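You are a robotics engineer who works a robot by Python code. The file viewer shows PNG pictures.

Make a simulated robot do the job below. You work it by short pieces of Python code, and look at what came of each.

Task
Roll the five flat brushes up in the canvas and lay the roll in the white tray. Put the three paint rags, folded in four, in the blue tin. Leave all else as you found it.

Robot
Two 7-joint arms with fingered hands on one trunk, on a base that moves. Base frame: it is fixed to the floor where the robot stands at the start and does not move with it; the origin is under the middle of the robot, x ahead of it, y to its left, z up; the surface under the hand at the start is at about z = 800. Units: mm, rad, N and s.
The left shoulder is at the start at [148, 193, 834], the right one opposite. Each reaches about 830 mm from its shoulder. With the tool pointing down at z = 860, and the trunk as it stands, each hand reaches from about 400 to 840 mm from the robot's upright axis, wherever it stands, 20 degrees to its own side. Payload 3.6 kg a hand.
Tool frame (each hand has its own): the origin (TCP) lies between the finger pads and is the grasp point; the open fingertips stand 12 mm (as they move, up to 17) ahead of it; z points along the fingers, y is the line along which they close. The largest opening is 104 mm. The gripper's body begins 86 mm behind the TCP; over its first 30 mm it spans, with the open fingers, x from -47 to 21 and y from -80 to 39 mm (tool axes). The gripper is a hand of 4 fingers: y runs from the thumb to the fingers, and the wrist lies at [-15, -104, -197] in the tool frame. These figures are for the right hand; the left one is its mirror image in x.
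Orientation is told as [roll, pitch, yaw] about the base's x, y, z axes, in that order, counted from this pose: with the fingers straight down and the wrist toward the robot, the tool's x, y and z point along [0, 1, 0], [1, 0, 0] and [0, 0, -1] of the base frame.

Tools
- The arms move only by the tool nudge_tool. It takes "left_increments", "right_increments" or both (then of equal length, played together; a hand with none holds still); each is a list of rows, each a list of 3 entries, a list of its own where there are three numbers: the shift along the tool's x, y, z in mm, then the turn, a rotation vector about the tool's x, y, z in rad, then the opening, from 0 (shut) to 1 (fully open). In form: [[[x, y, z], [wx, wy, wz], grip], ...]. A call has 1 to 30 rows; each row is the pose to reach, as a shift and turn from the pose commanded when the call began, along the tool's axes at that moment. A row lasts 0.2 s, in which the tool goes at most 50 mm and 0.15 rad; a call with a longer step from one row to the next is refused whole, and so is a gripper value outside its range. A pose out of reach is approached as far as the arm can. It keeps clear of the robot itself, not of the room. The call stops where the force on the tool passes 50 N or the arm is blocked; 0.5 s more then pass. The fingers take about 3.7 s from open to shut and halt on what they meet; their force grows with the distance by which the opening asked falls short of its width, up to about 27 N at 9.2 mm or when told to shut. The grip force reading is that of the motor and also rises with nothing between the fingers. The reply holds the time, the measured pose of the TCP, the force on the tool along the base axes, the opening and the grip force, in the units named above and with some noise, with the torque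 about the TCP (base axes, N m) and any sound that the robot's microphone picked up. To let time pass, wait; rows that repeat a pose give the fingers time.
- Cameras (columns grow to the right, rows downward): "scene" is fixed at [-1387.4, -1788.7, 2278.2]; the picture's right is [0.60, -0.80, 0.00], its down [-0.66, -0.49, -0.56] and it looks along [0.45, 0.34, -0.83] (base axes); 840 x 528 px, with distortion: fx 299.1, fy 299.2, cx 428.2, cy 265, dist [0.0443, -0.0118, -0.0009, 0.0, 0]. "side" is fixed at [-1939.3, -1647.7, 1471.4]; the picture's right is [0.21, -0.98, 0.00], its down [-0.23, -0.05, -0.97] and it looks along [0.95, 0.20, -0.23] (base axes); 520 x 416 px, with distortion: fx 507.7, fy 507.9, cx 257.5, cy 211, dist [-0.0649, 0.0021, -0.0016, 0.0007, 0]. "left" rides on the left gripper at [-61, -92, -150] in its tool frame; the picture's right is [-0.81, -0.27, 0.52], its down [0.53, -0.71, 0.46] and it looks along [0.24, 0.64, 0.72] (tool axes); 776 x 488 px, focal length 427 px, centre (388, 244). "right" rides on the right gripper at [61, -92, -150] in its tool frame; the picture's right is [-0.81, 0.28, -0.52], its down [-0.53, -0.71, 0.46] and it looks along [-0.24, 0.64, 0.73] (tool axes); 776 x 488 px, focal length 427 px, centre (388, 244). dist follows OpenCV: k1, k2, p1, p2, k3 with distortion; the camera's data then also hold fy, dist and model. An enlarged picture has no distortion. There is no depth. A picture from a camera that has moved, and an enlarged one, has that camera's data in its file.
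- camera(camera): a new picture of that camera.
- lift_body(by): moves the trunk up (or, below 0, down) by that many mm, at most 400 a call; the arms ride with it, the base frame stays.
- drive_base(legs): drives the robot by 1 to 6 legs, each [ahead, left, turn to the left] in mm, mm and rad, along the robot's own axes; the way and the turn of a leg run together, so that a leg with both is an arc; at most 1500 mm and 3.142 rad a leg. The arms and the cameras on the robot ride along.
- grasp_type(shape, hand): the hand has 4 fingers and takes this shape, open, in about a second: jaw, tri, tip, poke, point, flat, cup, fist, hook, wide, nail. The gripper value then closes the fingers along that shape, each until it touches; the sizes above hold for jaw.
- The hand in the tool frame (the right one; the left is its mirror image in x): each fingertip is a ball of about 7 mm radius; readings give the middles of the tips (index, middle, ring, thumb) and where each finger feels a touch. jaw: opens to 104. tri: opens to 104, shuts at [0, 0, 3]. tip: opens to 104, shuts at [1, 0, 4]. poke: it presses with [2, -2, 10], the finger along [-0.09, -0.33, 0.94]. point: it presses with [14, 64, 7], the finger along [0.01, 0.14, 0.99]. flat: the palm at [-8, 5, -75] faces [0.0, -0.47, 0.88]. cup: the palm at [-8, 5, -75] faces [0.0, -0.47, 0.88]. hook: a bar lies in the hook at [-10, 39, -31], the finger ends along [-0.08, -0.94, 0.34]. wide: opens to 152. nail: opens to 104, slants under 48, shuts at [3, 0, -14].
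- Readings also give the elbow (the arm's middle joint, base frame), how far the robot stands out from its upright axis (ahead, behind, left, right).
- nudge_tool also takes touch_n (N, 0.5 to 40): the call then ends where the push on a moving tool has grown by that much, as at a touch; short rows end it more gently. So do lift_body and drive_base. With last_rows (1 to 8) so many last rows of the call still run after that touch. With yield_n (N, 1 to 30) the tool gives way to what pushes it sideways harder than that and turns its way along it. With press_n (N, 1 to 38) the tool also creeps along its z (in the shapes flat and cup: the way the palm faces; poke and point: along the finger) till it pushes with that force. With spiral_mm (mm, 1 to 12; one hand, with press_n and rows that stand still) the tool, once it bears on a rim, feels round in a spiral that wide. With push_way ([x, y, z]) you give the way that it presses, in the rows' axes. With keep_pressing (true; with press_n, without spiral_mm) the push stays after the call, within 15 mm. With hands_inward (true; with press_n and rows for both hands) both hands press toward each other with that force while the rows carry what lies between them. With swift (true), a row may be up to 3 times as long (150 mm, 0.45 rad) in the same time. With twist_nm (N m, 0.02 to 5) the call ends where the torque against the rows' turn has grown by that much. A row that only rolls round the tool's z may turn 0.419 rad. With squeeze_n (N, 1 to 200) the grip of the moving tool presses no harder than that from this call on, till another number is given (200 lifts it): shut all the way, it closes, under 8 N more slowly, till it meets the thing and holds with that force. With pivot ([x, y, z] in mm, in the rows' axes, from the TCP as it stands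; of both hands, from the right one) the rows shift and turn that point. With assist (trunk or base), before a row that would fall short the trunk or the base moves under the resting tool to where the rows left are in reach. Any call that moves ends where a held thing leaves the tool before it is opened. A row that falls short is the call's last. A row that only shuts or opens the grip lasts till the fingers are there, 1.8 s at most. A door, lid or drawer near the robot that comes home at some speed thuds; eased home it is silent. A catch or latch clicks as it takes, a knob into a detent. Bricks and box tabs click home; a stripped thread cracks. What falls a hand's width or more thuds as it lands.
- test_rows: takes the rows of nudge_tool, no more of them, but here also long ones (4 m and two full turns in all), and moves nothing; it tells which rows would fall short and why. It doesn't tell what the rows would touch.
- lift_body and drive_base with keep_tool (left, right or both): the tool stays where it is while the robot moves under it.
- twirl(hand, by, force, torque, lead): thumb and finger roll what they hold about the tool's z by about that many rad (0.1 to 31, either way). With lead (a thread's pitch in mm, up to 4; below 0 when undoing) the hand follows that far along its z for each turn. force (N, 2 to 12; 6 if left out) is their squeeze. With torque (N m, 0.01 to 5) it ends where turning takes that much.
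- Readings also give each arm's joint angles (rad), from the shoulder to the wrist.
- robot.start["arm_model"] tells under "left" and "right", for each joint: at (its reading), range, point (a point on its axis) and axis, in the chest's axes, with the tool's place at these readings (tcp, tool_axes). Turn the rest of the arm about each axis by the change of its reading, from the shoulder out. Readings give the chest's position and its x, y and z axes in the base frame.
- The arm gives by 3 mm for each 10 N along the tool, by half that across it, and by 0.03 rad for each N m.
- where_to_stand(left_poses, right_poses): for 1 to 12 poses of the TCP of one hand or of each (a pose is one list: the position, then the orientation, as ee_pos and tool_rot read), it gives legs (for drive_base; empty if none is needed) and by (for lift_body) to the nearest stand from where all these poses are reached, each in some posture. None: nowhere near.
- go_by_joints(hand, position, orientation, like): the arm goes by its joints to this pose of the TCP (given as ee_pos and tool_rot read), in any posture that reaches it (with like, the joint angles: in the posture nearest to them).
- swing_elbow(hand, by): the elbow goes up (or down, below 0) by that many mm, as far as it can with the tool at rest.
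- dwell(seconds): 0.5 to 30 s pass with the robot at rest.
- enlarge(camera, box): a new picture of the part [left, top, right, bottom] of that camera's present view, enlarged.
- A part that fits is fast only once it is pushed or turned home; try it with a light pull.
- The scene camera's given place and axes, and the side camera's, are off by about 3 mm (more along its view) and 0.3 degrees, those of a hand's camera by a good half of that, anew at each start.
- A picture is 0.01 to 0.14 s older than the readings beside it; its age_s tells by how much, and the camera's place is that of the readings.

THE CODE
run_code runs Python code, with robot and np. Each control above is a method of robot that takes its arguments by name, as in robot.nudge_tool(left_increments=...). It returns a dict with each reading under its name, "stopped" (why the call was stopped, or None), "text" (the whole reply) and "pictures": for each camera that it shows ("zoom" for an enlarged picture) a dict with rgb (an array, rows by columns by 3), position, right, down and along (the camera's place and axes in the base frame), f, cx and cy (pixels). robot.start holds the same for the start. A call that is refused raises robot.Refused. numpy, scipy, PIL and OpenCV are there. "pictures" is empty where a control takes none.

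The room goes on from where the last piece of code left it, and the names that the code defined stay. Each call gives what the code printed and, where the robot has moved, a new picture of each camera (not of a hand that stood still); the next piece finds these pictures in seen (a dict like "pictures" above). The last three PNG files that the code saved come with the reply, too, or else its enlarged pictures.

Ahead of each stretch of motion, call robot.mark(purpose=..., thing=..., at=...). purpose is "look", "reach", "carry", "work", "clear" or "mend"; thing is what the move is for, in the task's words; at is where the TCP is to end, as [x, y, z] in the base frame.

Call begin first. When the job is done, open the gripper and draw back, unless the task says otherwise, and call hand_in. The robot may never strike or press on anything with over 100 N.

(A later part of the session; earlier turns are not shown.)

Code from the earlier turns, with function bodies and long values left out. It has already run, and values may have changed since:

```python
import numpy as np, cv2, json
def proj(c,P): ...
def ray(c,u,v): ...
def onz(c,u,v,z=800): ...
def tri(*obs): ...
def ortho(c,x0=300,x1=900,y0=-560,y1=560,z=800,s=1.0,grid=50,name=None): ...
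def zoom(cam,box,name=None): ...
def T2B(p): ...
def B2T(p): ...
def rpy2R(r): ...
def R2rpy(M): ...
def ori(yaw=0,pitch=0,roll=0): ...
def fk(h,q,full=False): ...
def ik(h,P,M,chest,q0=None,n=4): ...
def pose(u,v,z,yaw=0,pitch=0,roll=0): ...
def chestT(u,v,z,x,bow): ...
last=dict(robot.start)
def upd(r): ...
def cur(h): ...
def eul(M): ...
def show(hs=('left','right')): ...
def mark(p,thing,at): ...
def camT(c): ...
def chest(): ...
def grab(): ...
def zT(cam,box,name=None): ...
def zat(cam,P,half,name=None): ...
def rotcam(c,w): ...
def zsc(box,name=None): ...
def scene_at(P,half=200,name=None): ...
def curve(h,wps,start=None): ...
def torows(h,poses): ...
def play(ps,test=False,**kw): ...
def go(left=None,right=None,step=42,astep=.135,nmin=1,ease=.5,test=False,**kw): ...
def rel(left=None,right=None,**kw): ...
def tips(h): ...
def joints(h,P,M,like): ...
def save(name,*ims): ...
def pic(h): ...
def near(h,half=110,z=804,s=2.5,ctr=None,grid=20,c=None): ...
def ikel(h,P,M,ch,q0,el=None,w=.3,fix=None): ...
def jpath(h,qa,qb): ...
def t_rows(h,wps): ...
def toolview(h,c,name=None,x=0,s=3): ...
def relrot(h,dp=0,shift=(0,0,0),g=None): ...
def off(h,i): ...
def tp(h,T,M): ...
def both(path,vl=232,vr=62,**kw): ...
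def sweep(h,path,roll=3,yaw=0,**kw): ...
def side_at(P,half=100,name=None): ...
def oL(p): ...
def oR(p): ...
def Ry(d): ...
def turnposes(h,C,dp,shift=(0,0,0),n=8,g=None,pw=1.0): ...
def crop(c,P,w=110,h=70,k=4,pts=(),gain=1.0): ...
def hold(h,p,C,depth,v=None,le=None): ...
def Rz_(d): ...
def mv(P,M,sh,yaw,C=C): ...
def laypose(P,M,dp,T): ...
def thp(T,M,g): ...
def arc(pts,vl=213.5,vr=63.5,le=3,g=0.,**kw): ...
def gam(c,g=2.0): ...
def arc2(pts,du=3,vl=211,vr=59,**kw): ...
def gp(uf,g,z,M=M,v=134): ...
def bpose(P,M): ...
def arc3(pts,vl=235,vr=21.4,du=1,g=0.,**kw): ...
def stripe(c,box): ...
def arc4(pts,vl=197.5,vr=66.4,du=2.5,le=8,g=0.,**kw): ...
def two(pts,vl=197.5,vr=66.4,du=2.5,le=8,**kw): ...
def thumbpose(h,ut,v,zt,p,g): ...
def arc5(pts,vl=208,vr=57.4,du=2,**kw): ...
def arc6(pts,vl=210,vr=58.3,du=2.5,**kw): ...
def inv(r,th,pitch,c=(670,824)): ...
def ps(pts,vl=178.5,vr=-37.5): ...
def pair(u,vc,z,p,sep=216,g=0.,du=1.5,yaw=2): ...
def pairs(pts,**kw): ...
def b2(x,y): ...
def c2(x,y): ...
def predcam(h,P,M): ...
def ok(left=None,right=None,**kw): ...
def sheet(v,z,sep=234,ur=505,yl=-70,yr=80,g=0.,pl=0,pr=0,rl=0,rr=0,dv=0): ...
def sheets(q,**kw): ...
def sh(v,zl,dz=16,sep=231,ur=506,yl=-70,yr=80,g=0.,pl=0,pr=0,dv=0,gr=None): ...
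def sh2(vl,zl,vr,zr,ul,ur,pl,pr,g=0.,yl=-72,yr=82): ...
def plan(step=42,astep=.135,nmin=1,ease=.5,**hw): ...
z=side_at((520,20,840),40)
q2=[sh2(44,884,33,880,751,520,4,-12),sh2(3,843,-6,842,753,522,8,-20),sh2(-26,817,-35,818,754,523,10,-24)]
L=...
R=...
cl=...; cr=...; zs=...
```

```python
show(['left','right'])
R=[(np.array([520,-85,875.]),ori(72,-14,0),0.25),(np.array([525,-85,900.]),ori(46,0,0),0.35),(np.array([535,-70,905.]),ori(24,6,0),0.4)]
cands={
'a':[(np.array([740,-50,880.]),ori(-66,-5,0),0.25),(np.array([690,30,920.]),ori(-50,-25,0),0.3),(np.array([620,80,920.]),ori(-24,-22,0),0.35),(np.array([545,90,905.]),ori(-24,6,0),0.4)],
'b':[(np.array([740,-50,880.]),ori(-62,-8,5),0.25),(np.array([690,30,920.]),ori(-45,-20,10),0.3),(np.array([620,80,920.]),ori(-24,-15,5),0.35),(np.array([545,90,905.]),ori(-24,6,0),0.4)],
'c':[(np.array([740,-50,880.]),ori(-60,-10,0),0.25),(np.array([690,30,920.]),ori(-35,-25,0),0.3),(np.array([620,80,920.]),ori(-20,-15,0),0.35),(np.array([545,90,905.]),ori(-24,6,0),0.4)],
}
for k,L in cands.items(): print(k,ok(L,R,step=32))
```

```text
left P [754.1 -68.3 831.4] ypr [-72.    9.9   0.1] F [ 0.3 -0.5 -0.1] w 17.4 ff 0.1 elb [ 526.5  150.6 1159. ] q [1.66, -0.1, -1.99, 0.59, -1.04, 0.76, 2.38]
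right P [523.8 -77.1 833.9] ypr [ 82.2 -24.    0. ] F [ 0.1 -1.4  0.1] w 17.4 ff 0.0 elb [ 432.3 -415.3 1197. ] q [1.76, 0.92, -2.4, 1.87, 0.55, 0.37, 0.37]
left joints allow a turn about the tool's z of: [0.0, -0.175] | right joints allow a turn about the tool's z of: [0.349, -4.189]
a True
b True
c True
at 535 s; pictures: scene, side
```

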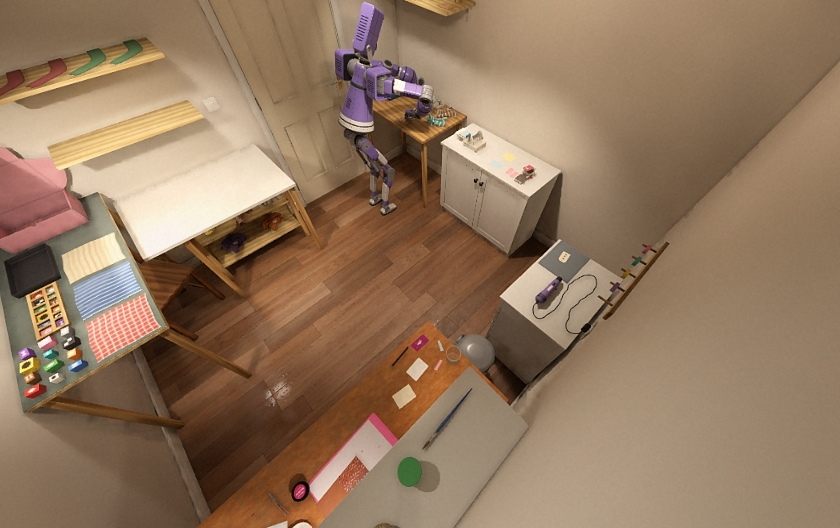

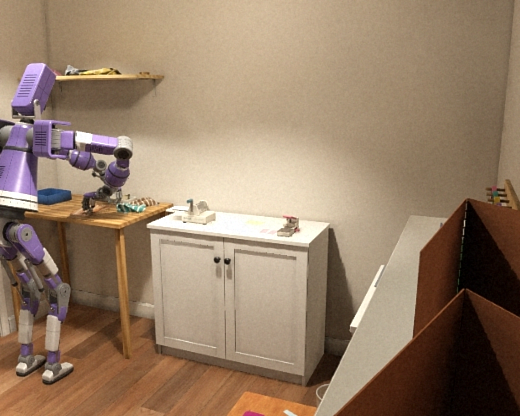

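```python
mark('reach','orange paint rag',(540,10,905))
r=go(cands['c'],R,step=32)
show(['left','right'])
cr=pic('right'); cl=pic('left')
zs=side_at((630,0,820),100,'b.png')
save('o.png',ortho(cl,480,800,-100,100,z=806,s=3,grid=20),ortho(cr,480,800,-100,100,z=806,s=3,grid=20))
```

```text
left P [545.5  90.2 905.1] ypr [-24.3   6.1  -0.2] F [ 0.2 -0.4  0.2] w 41.6 ff 0.0 elb [ 481.9  395.7 1245. ] q [1.97, 0.72, -2.19, 2.35, 0.56, -1.04, 1.56]
right P [534.9 -70.  904.8] ypr [23.9  6.1 -0.2] F [0.2 0.  0.5] w 41.9 ff 0.0 elb [ 447.4 -397.3 1180. ] q [1.65, 0.87, -1.85, 2.39, 0.55, -1.21, 1.33]
left joints allow a turn about the tool's z of: [0.698, -1.745] | right joints allow a turn about the tool's z of: [1.571, -0.873]
at 539 s; pictures: scene, right, left, side, b.png, o.png
```

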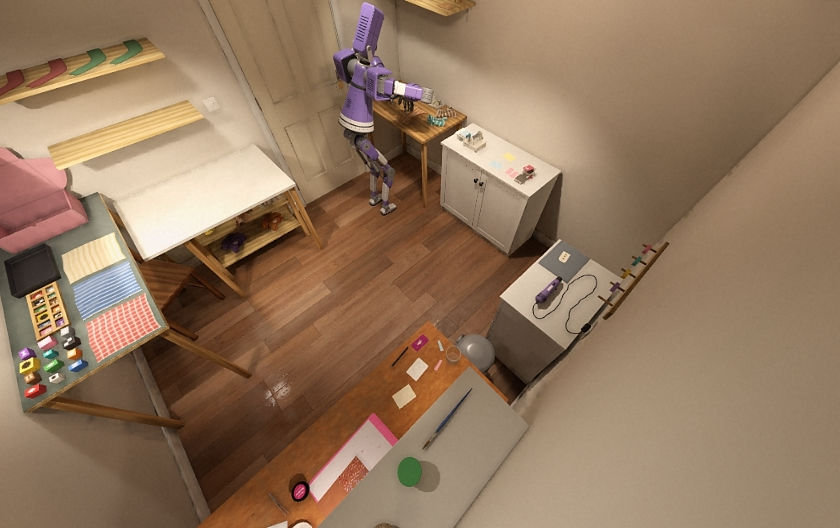

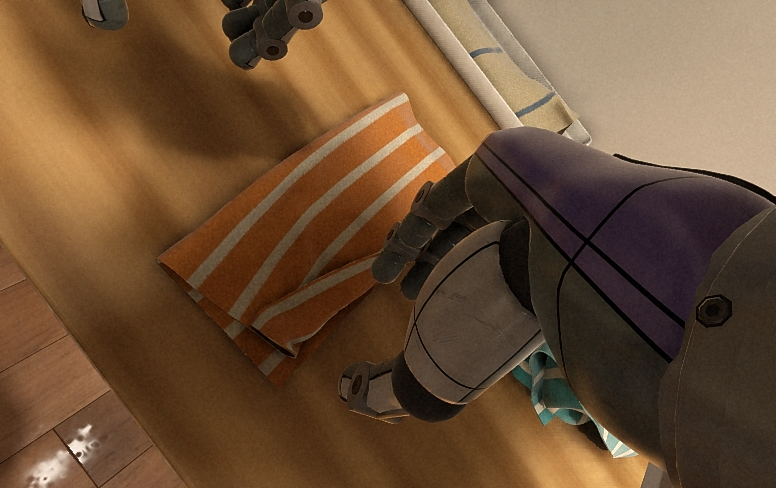

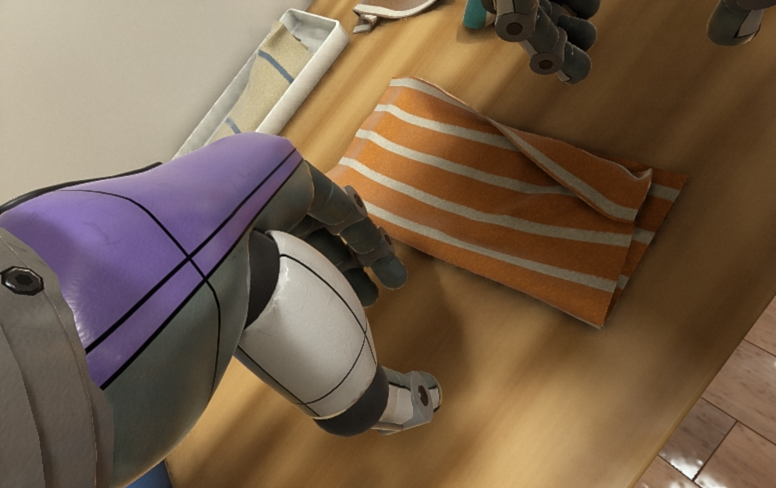

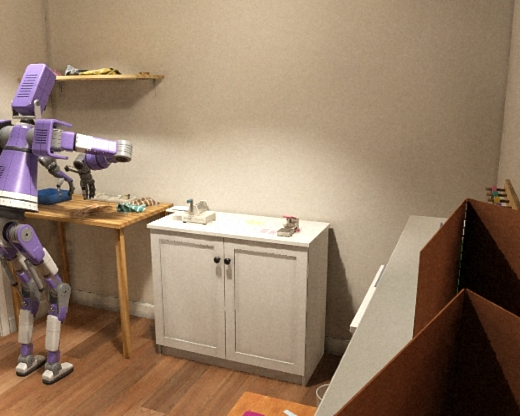

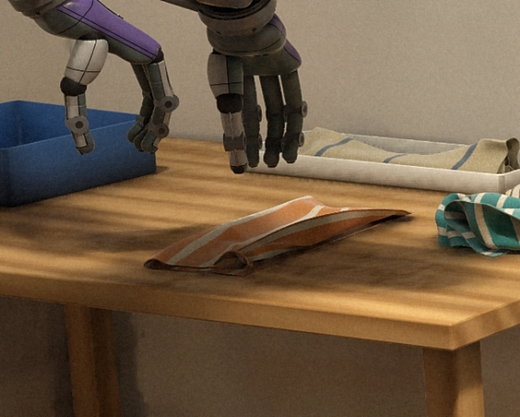

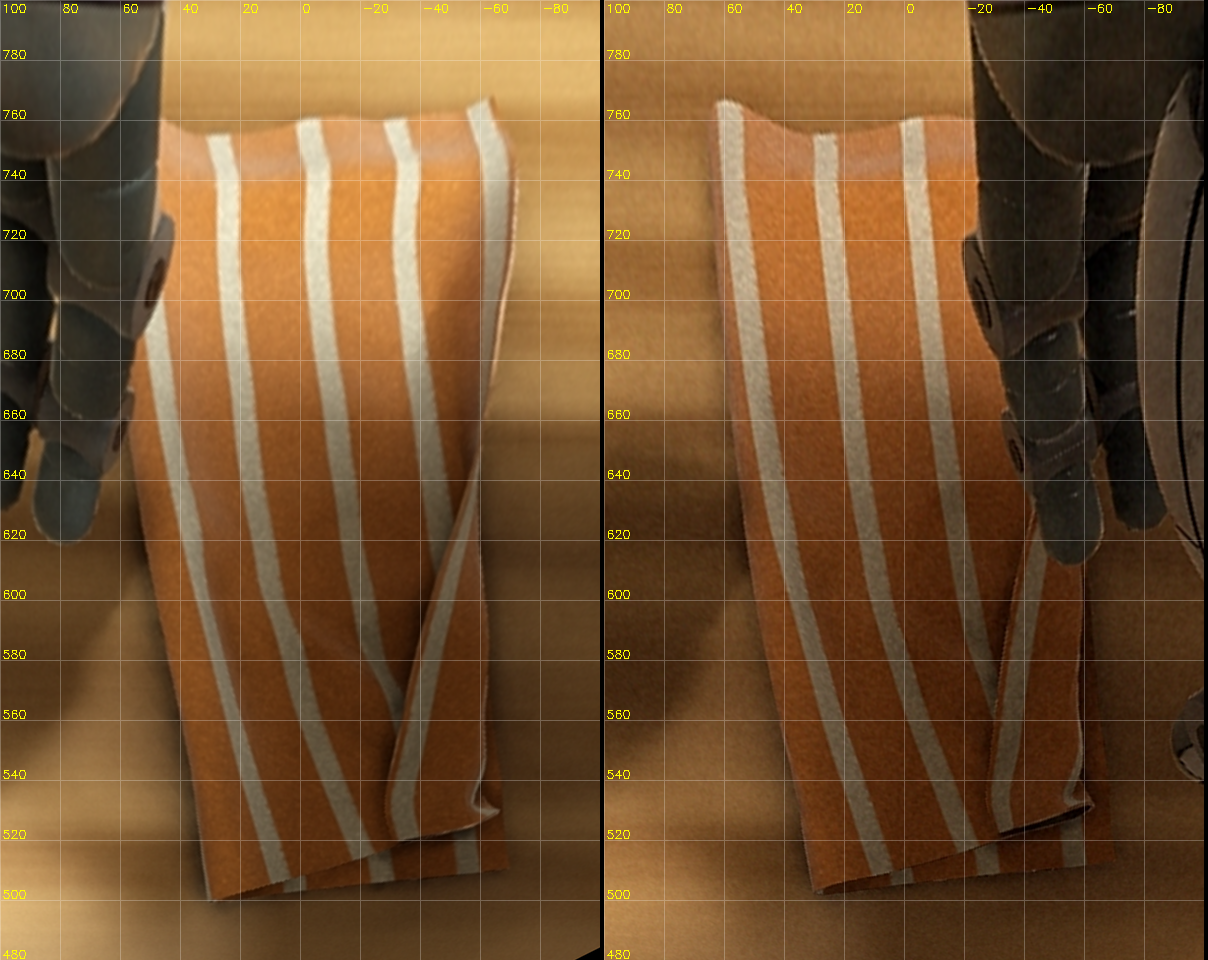

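```python
zl=zat('left',(530,-45,810),50,'a.png')
zr=zat('right',(530,-45,810),50,'b.png')
z=side_at((530,-45,810),40)
save('c.png',cv2.resize(z['rgb'][160:260,160:460],None,fx=4,fy=4,interpolation=cv2.INTER_CUBIC))
```

```text
at 539 s; pictures: a.png, b.png, c.png
```

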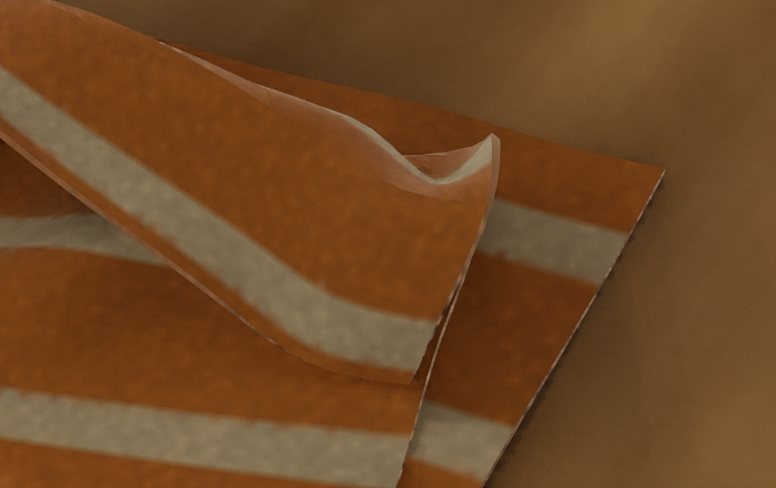

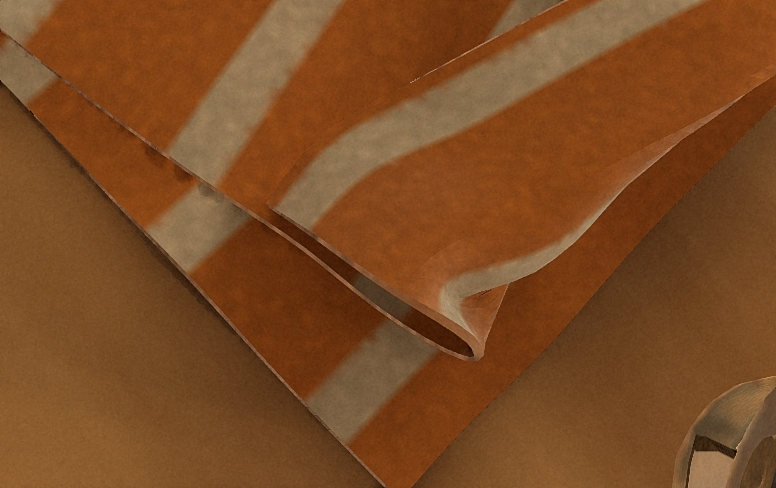

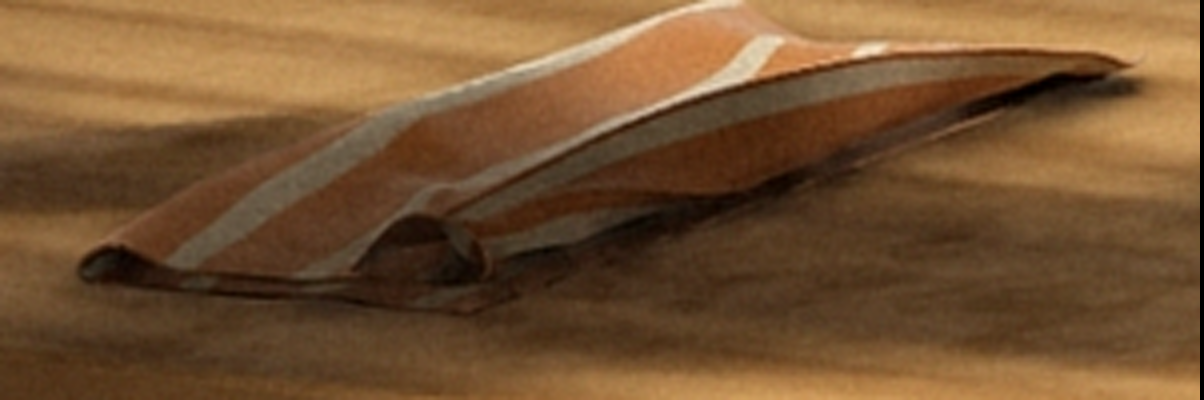

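```python
def match(c1,p1,c2_,poly):
    poly=np.array(poly,float); best=None
    for a,b in zip(poly[:-1],poly[1:]):
        for t in np.linspace(0,1,25):
            q=a+(b-a)*t; P,e=tri((c1,*p1),(c2_,*q))
            if best is None or e[0]<best[1]: best=(P,e[0])
    return best[0].round(1),round(best[1],1)
polyr=[(271,207),(295,170),(320,140),(360,110),(410,80),(560,0),(640,-40)]
print('corner',tri((zl,412,382),(zr,271,207)))
for p in [(370,374),(330,360),(280,330),(220,290),(150,245),(80,195),(0,135)]: print(p,match(zl,p,zr,polyr))
print('fold tip',tri((zl,493,135),(zr,482,358)), 'dent',tri((zl,435,182),(zr,446,296)))
print('hem',onz(zl,665,170,802))
print('far corner',tri((cl,390,79),(zs,413,212)))
```

```text
corner (array([520.3, -31.6, 806.6]), [np.float64(1.4983576954090965), np.float64(1.4983576954090423)])
(370, 374) (array([524.3, -31. , 803.7]), np.float64(0.0))
(330, 360) (array([528.4, -29.3, 806.7]), np.float64(0.0))
(280, 330) (array([534.3, -28.5, 811.3]), np.float64(0.0))
(220, 290) (array([542.9, -29.1, 814. ]), np.float64(0.0))
(150, 245) (array([554.1, -30.5, 814.9]), np.float64(0.2))
(80, 195) (array([565.5, -32.1, 817. ]), np.float64(0.2))
(0, 135) (array([579.1, -34.4, 819.6]), np.float64(0.0))
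fold tip (array([528.7, -63.4, 812. ]), [np.float64(1.095904698943185), np.float64(1.095904698943319)]) dent (array([530.2, -54.4, 812.5]), [np.float64(0.5587657876157638), np.float64(0.5587657876156525)])
hem [511.  -71.6 802. ]
far corner (array([766.1, -60.8, 806. ]), [np.float64(1.17356948665441), np.float64(1.1735694866544026)])
at 539 s; pictures: none, as the robot has not moved
```

```python
mark('mend','orange paint rag',(548,-108,816))
R=[(np.array([542,-55,875.]),ori(60,2,0),0.4),(np.array([547,-44,842.]),ori(84,0,0),0.4),(np.array([547,-44,816.5]),ori(85,0,0),0.4)]
L=[(np.array([640,50,915.]),ori(-35,4,0),0.35),(np.array([720,-25,890.]),ori(-52,2,0),0.3),(np.array([745,-58,860.]),ori(-60,0,0),0.28)]
if ok(L,R,step=28):
    r=go(L,R,step=28)
    r=go(right=[(np.array([547,-108,816.]),ori(85,0,0),0.4)],step=14)
    show(['left','right']); print(tips('right').round(0))
    cr=pic('right'); cl=pic('left')
    zs=side_at((630,-40,820),100,'b.png')
    save('o.png',ortho(cl,480,800,-140,100,z=806,s=3,grid=20),ortho(cr,480,800,-140,100,z=806,s=3,grid=20))
```

```text
left P [745.5 -57.6 860.6] ypr [-59.5  -0.3  -0.1] F [ 0.1 -0.4 -0.2] w 30.9 ff 0.0 elb [ 536.9  239.  1186. ] q [1.75, 0.18, -1.98, 1.14, 1.68, -0.46, -0.12]
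right P [ 546.5 -107.9  816.2] ypr [85.1 -0.2  0. ] F [0.3 0.1 0.2] w 41.9 ff 0.0 elb [ 433.8 -412.  1188. ] q [1.69, 0.92, -2.11, 1.89, 1.71, -0.39, -0.8]
right joints allow a turn about the tool's z of: [0.0, -1.92]
[[ 543.  -80.  812.]
 [ 559.  -80.  813.]
 [ 577.  -82.  815.]
 [ 544. -136.  814.]]
at 544 s; pictures: scene, right, left, side, b.png, o.png
```

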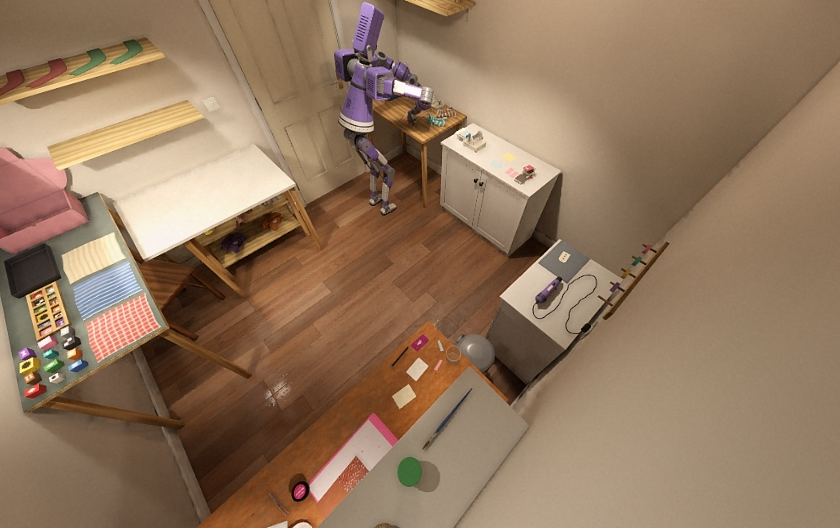

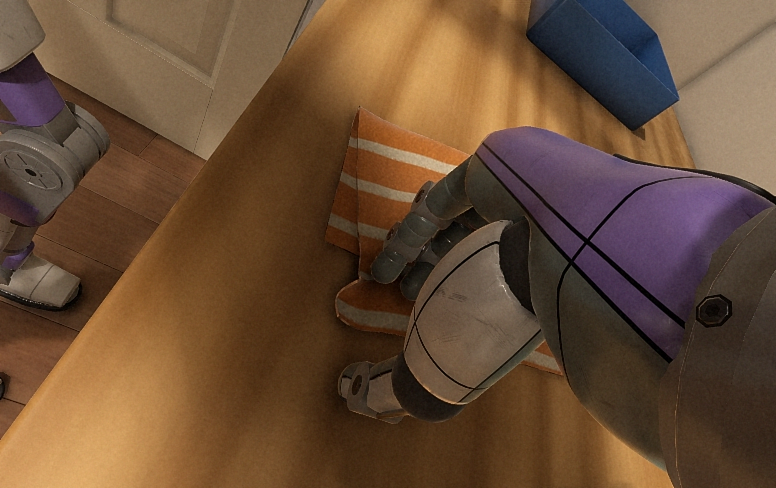

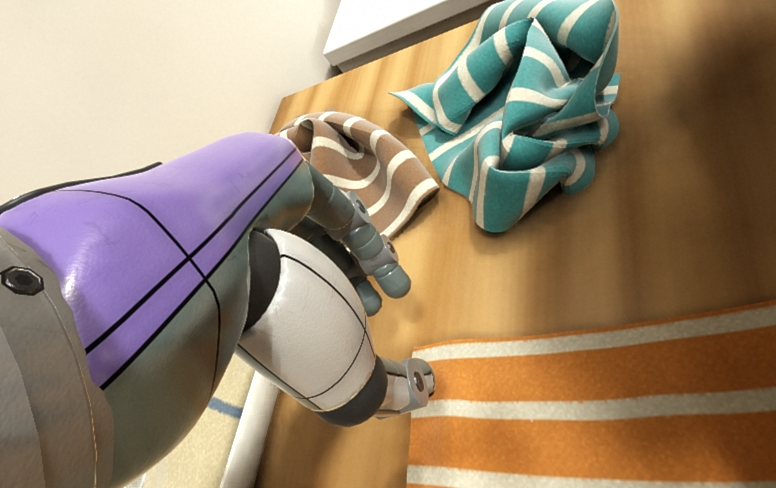

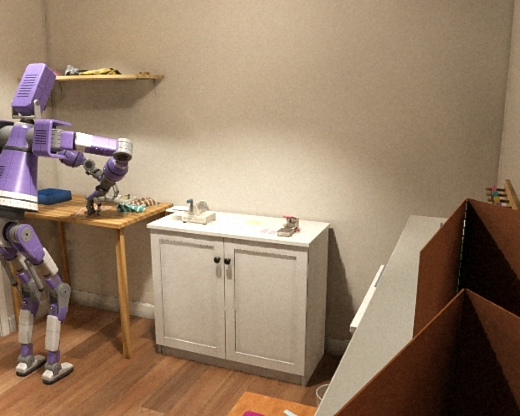

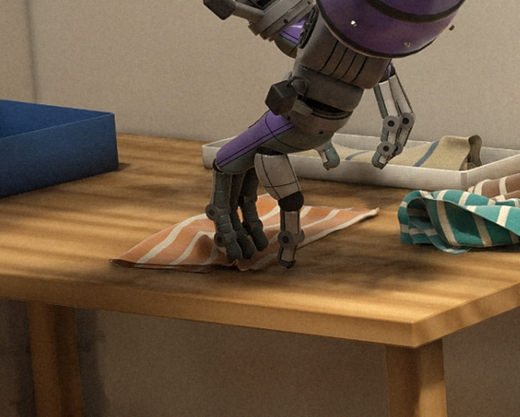

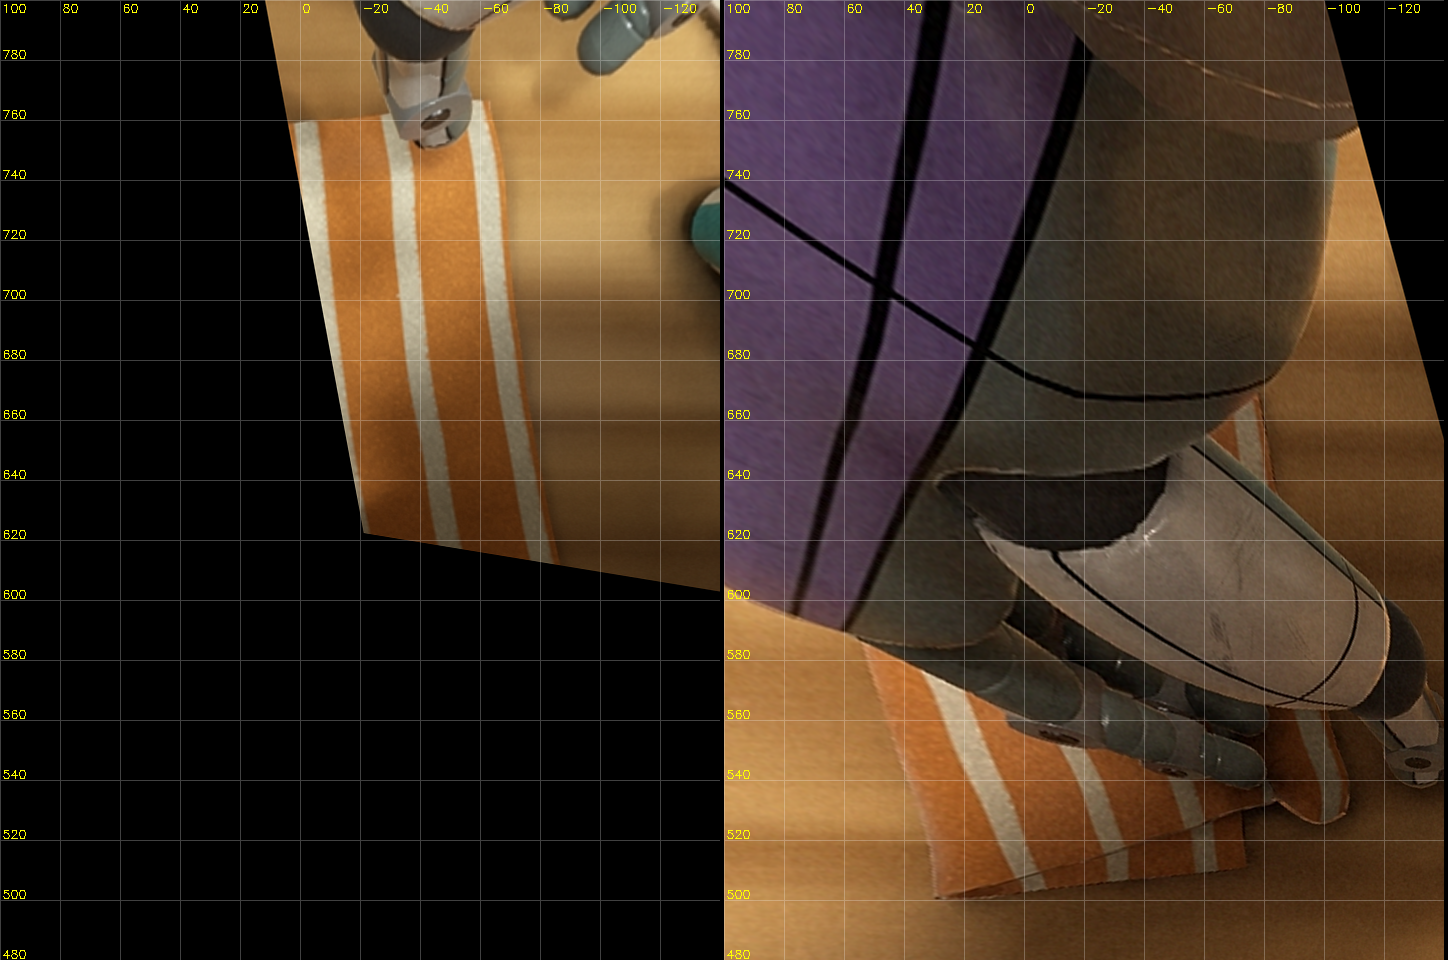

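```python
zr=zat('right',(535,-100,808),45,'a.png')
zl=zat('left',(750,-62,808),45,'b.png')
z=side_at((640,-80,810),40)
save('c.png',cv2.resize(z['rgb'][150:260,130:430],None,fx=4,fy=4,interpolation=cv2.INTER_CUBIC))
```

```text
at 544 s; pictures: a.png, b.png, c.png
```

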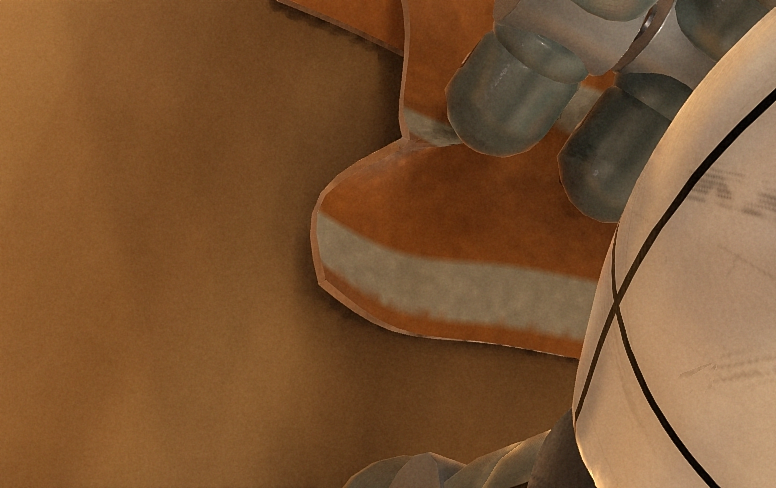

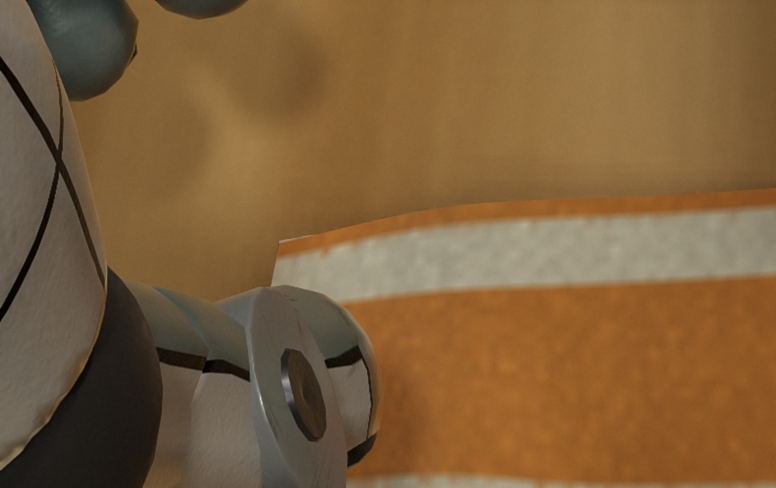

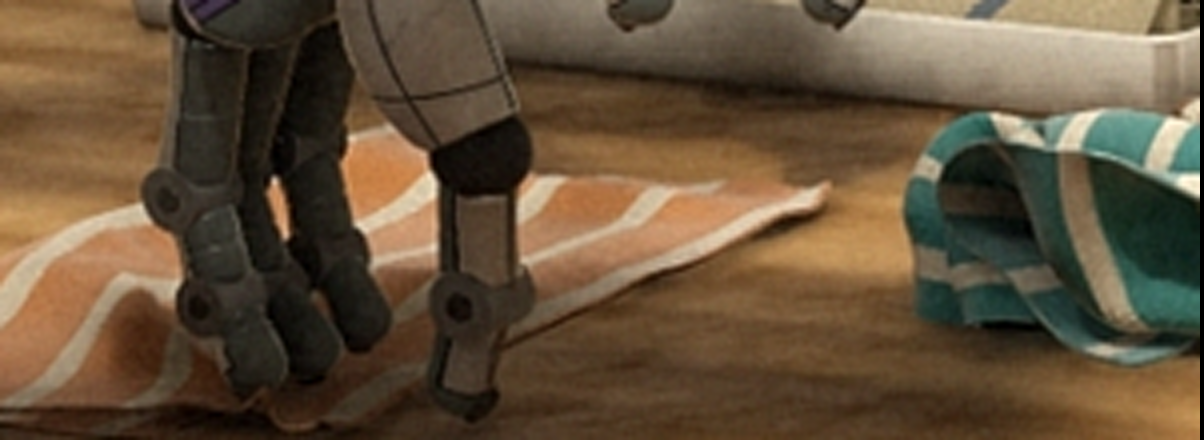

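```python
mark('mend','orange paint rag',(543,-72,812))
r=go(right=[(np.array([544,-100,819.]),ori(85,-2,0),0.42),(np.array([542,-93,813.5]),ori(85,-3,0),0.42)],step=8,nmin=3)
n=8
rows=[((0,0,0),.42)]*3+[((1.9*(i+1)/n,21*(i+1)/n,0),.42*(1-(i+1)/n)) for i in range(n)]+[((1.9,21,0),0.)]*3
r=rel(right=rows,press_n=3,squeeze_n=18)
show(['right']); print(tips('right').round(0))
zr=zat('right',(535,-80,808),55,'a.png')
z=side_at((600,-60,810),40)
save('c.png',cv2.resize(z['rgb'][150:280,100:400],None,fx=4,fy=4,interpolation=cv2.INTER_CUBIC))
```

```text
right P [544.8 -72.4 812. ] ypr [84.6 -3.   0. ] F [ 1.  -0.3  3.4] w 5.7 ff 18.3 elb [ 448.  -395.2 1178. ] q [1.66, 0.85, -2.1, 1.89, 1.63, -0.32, -0.68]
left_mean force: [0.17, -0.52, -0.06] | right_mean force: [-0.05, -0.61, 3.27] | right joints allow a turn about the tool's z of: [0.0, -1.745]
[[539. -64. 809.]
 [556. -67. 811.]
 [574. -70. 811.]
 [546. -69. 814.]]
at 549 s; pictures: scene, right, side, a.png, c.png
```

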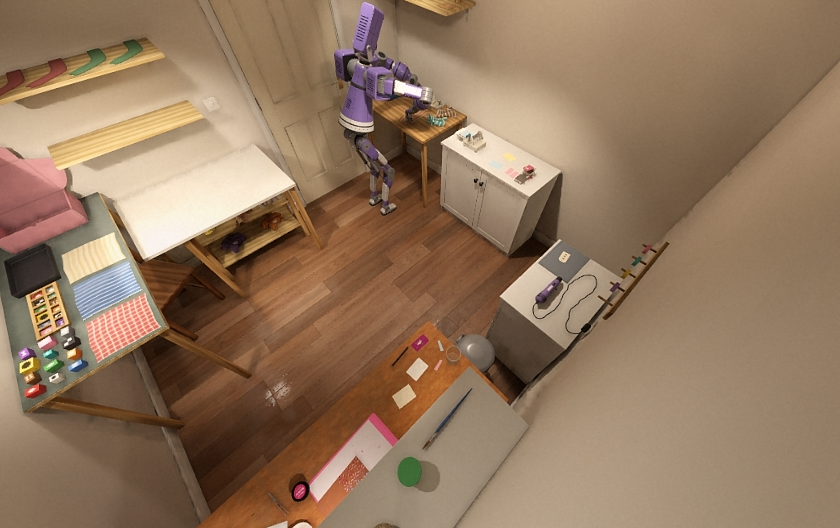

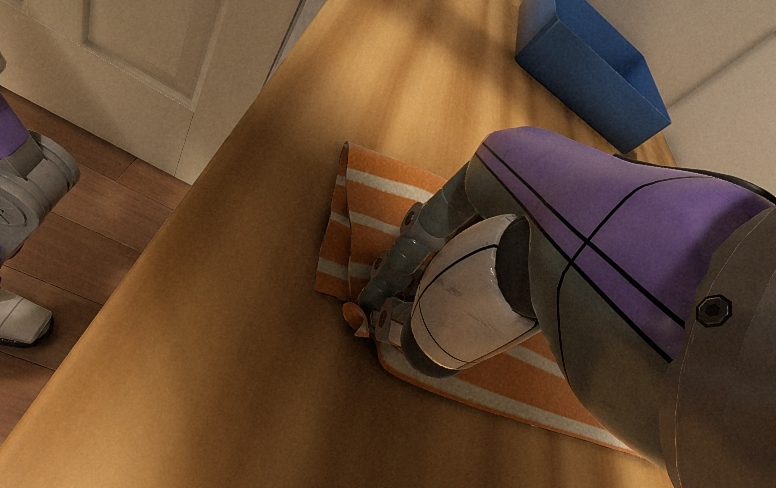

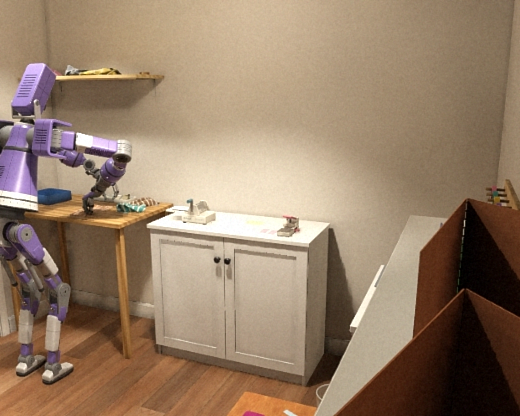

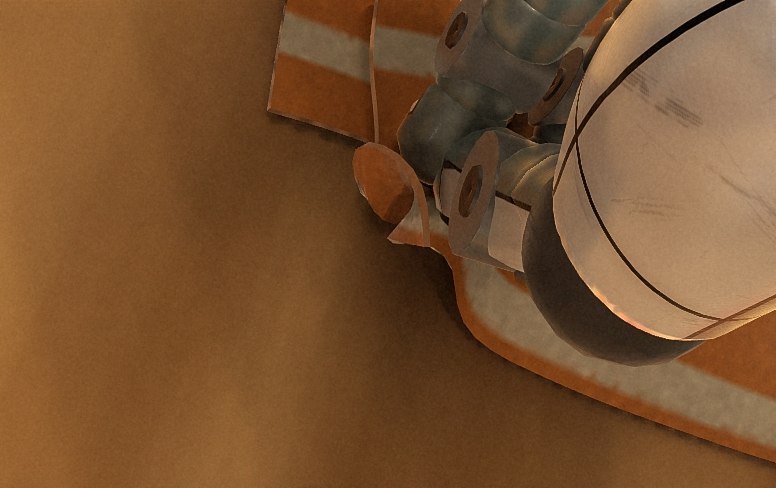

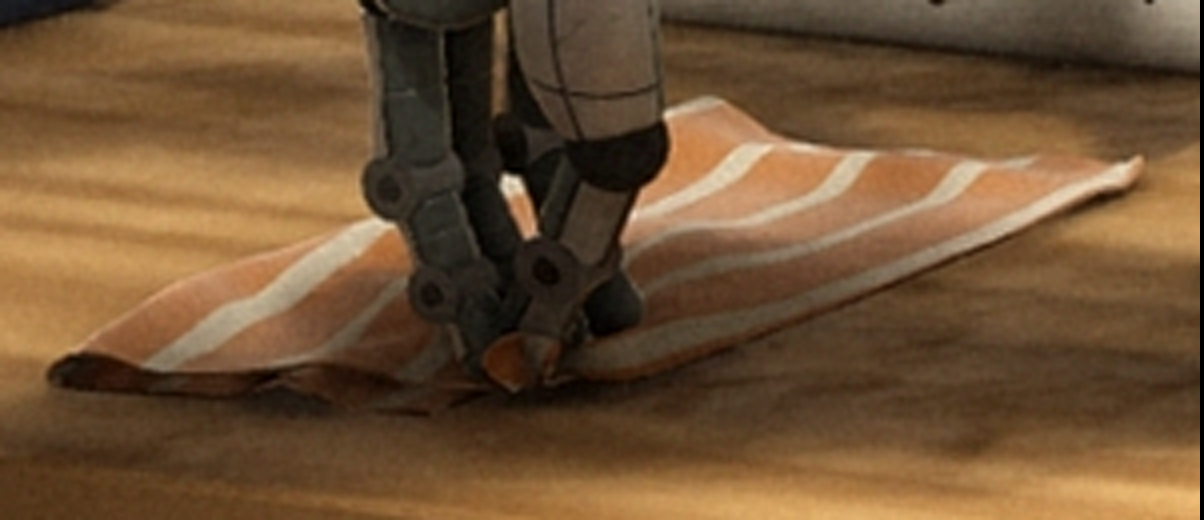

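```python
mark('mend','orange paint rag',(545,-10,895))
r=go(right=[(np.array([545,-66,830.]),ori(85,-3,0),0.),(np.array([546,-38,868.]),ori(84,-3,0),0.),(np.array([546,-12,897.]),ori(83,-3,0),0.)],step=16)
show(['right'])
cl=pic('left'); cr=pic('right')
zl=zat('left',(740,-55,812),60,'a.png')
zs=side_at((640,-30,840),60)
save('c.png',cv2.resize(zs['rgb'][100:300,80:420],None,fx=3.5,fy=3.5,interpolation=cv2.INTER_CUBIC))
save('h.png',cl['rgb'])
```

```text
STOP: stopped in row 4 (right hand): the held thing left the tool; the commanded pose is now the measured one
STOPPED stopped in row 4 (right hand): the held thing left the tool; the commanded pose is now the measured one
right P [545.  -59.2 840.8] ypr [85.1 -2.9 -0. ] F [0. 0. 0.] w 0.0 ff 7.8 elb [ 453.1 -395.3 1192. ] q [1.72, 0.85, -2.09, 1.96, 1.56, -0.37, -0.55]
right joints allow a turn about the tool's z of: [0.0, 0.0] | stopped in row 4 (right hand): the held thing left the tool; the commanded pose is now the measured one
at 550 s; pictures: scene, right, side, a.png, c.png, h.png
```

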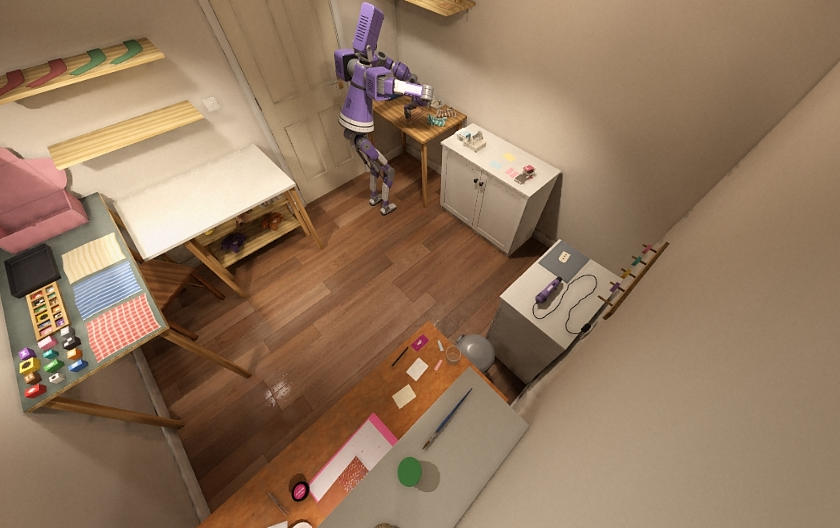

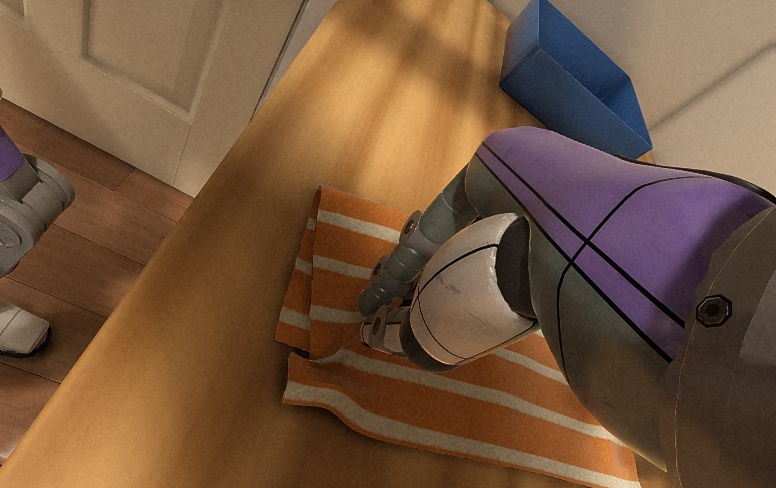

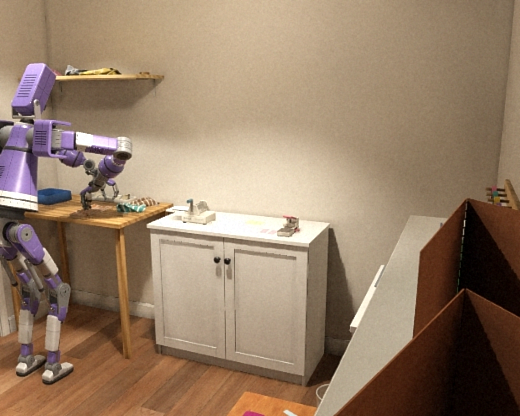

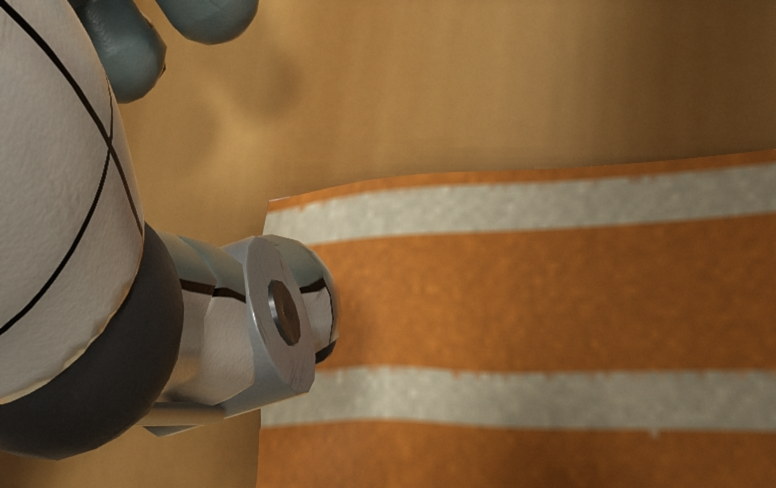

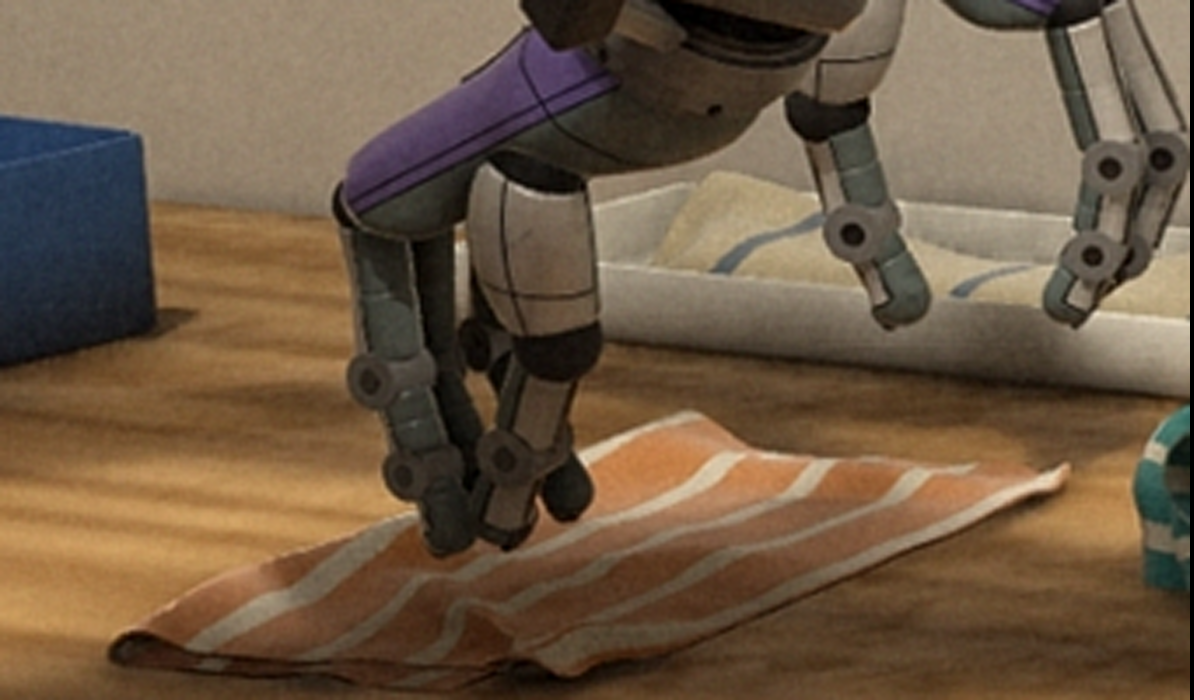

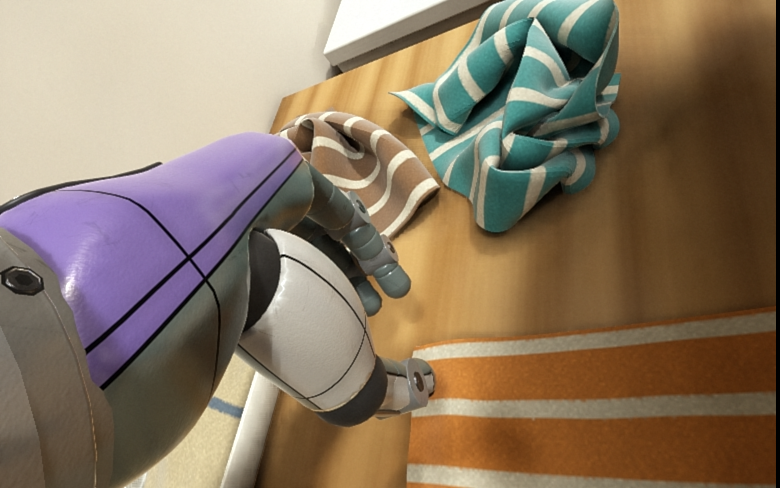

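```python
for p in [(284,403),(325,408),(370,434),(450,455),(290,353),(310,360),(275,341)]: print(p,onz(cr,*p,803).round(0))
save('o.png',ortho(cr,490,640,-130,40,z=803,s=5,grid=10))
```

```text
(284, 403) [525. -91. 803.]
(325, 408) [544. -86. 803.]
(370, 434) [568. -89. 803.]
(450, 455) [614. -84. 803.]
(290, 353) [520. -69. 803.]
(310, 360) [530. -68. 803.]
(275, 341) [512. -67. 803.]
at 550 s; pictures: o.png
```

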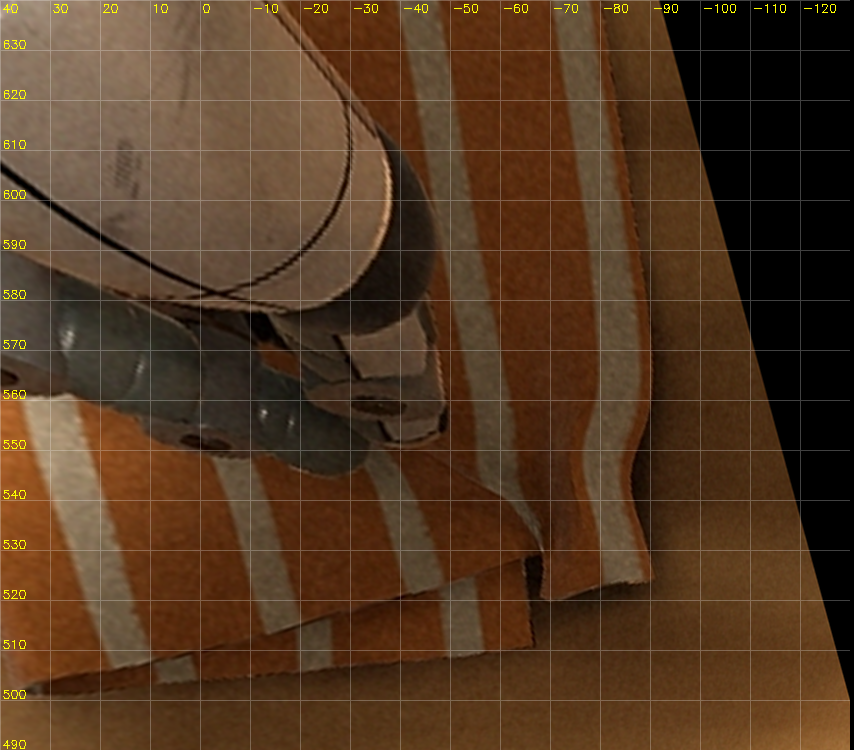

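```python
mark('mend','orange paint rag',(570,-79,812))
R=[(np.array([545,-72,848.]),ori(50,-2,0),0.35),(np.array([547,-80,836.]),ori(12,-3,0),0.52),(np.array([547,-80,814.]),ori(6,-3,0),0.52)]
if ok(right=R,step=14):
    r=go(right=R,step=14)
    n=9; d=np.array([np.cos(.1),np.sin(.1),0])*22
    rows=[((0,0,0),.52)]*4+[(tuple(d*(i+1)/n),.52*(1-(i+1)/n)) for i in range(n)]+[(tuple(d),0.)]*3
    r=rel(right=rows,press_n=6,squeeze_n=18)
    show(['right']); print(tips('right').round(0)); print(last['right_fingertips'])
    zr=zat('right',(560,-80,808),55,'a.png')
    z=side_at((600,-60,810),40)
    save('c.png',cv2.resize(z['rgb'][150:280,100:400],None,fx=4,fy=4,interpolation=cv2.INTER_CUBIC))
```

```text
right P [569.3 -77.6 811. ] ypr [ 6.1 -3.4 -0. ] F [-1.4 -0.7  6.7] w 11.2 ff 17.6 elb [ 382.  -378.7 1059. ] q [1.0, 0.79, -1.48, 2.14, 0.02, -1.28, 1.42]
left_mean force: [0.2, -0.31, 0.06] | right_mean force: [-1.39, 0.4, 6.4] | right joints allow a turn about the tool's z of: [1.047, -1.222]
[[ 581.  -70.  809.]
 [ 581.  -87.  809.]
 [ 581. -105.  810.]
 [ 566.  -76.  812.]]
[[6.1, 12.1, 2.4], [-10.8, 10.8, 2.4], [-28.6, 8.7, 1.1], [2.0, -2.6, -0.9]]
at 557 s; pictures: scene, right, side, a.png, c.png
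```

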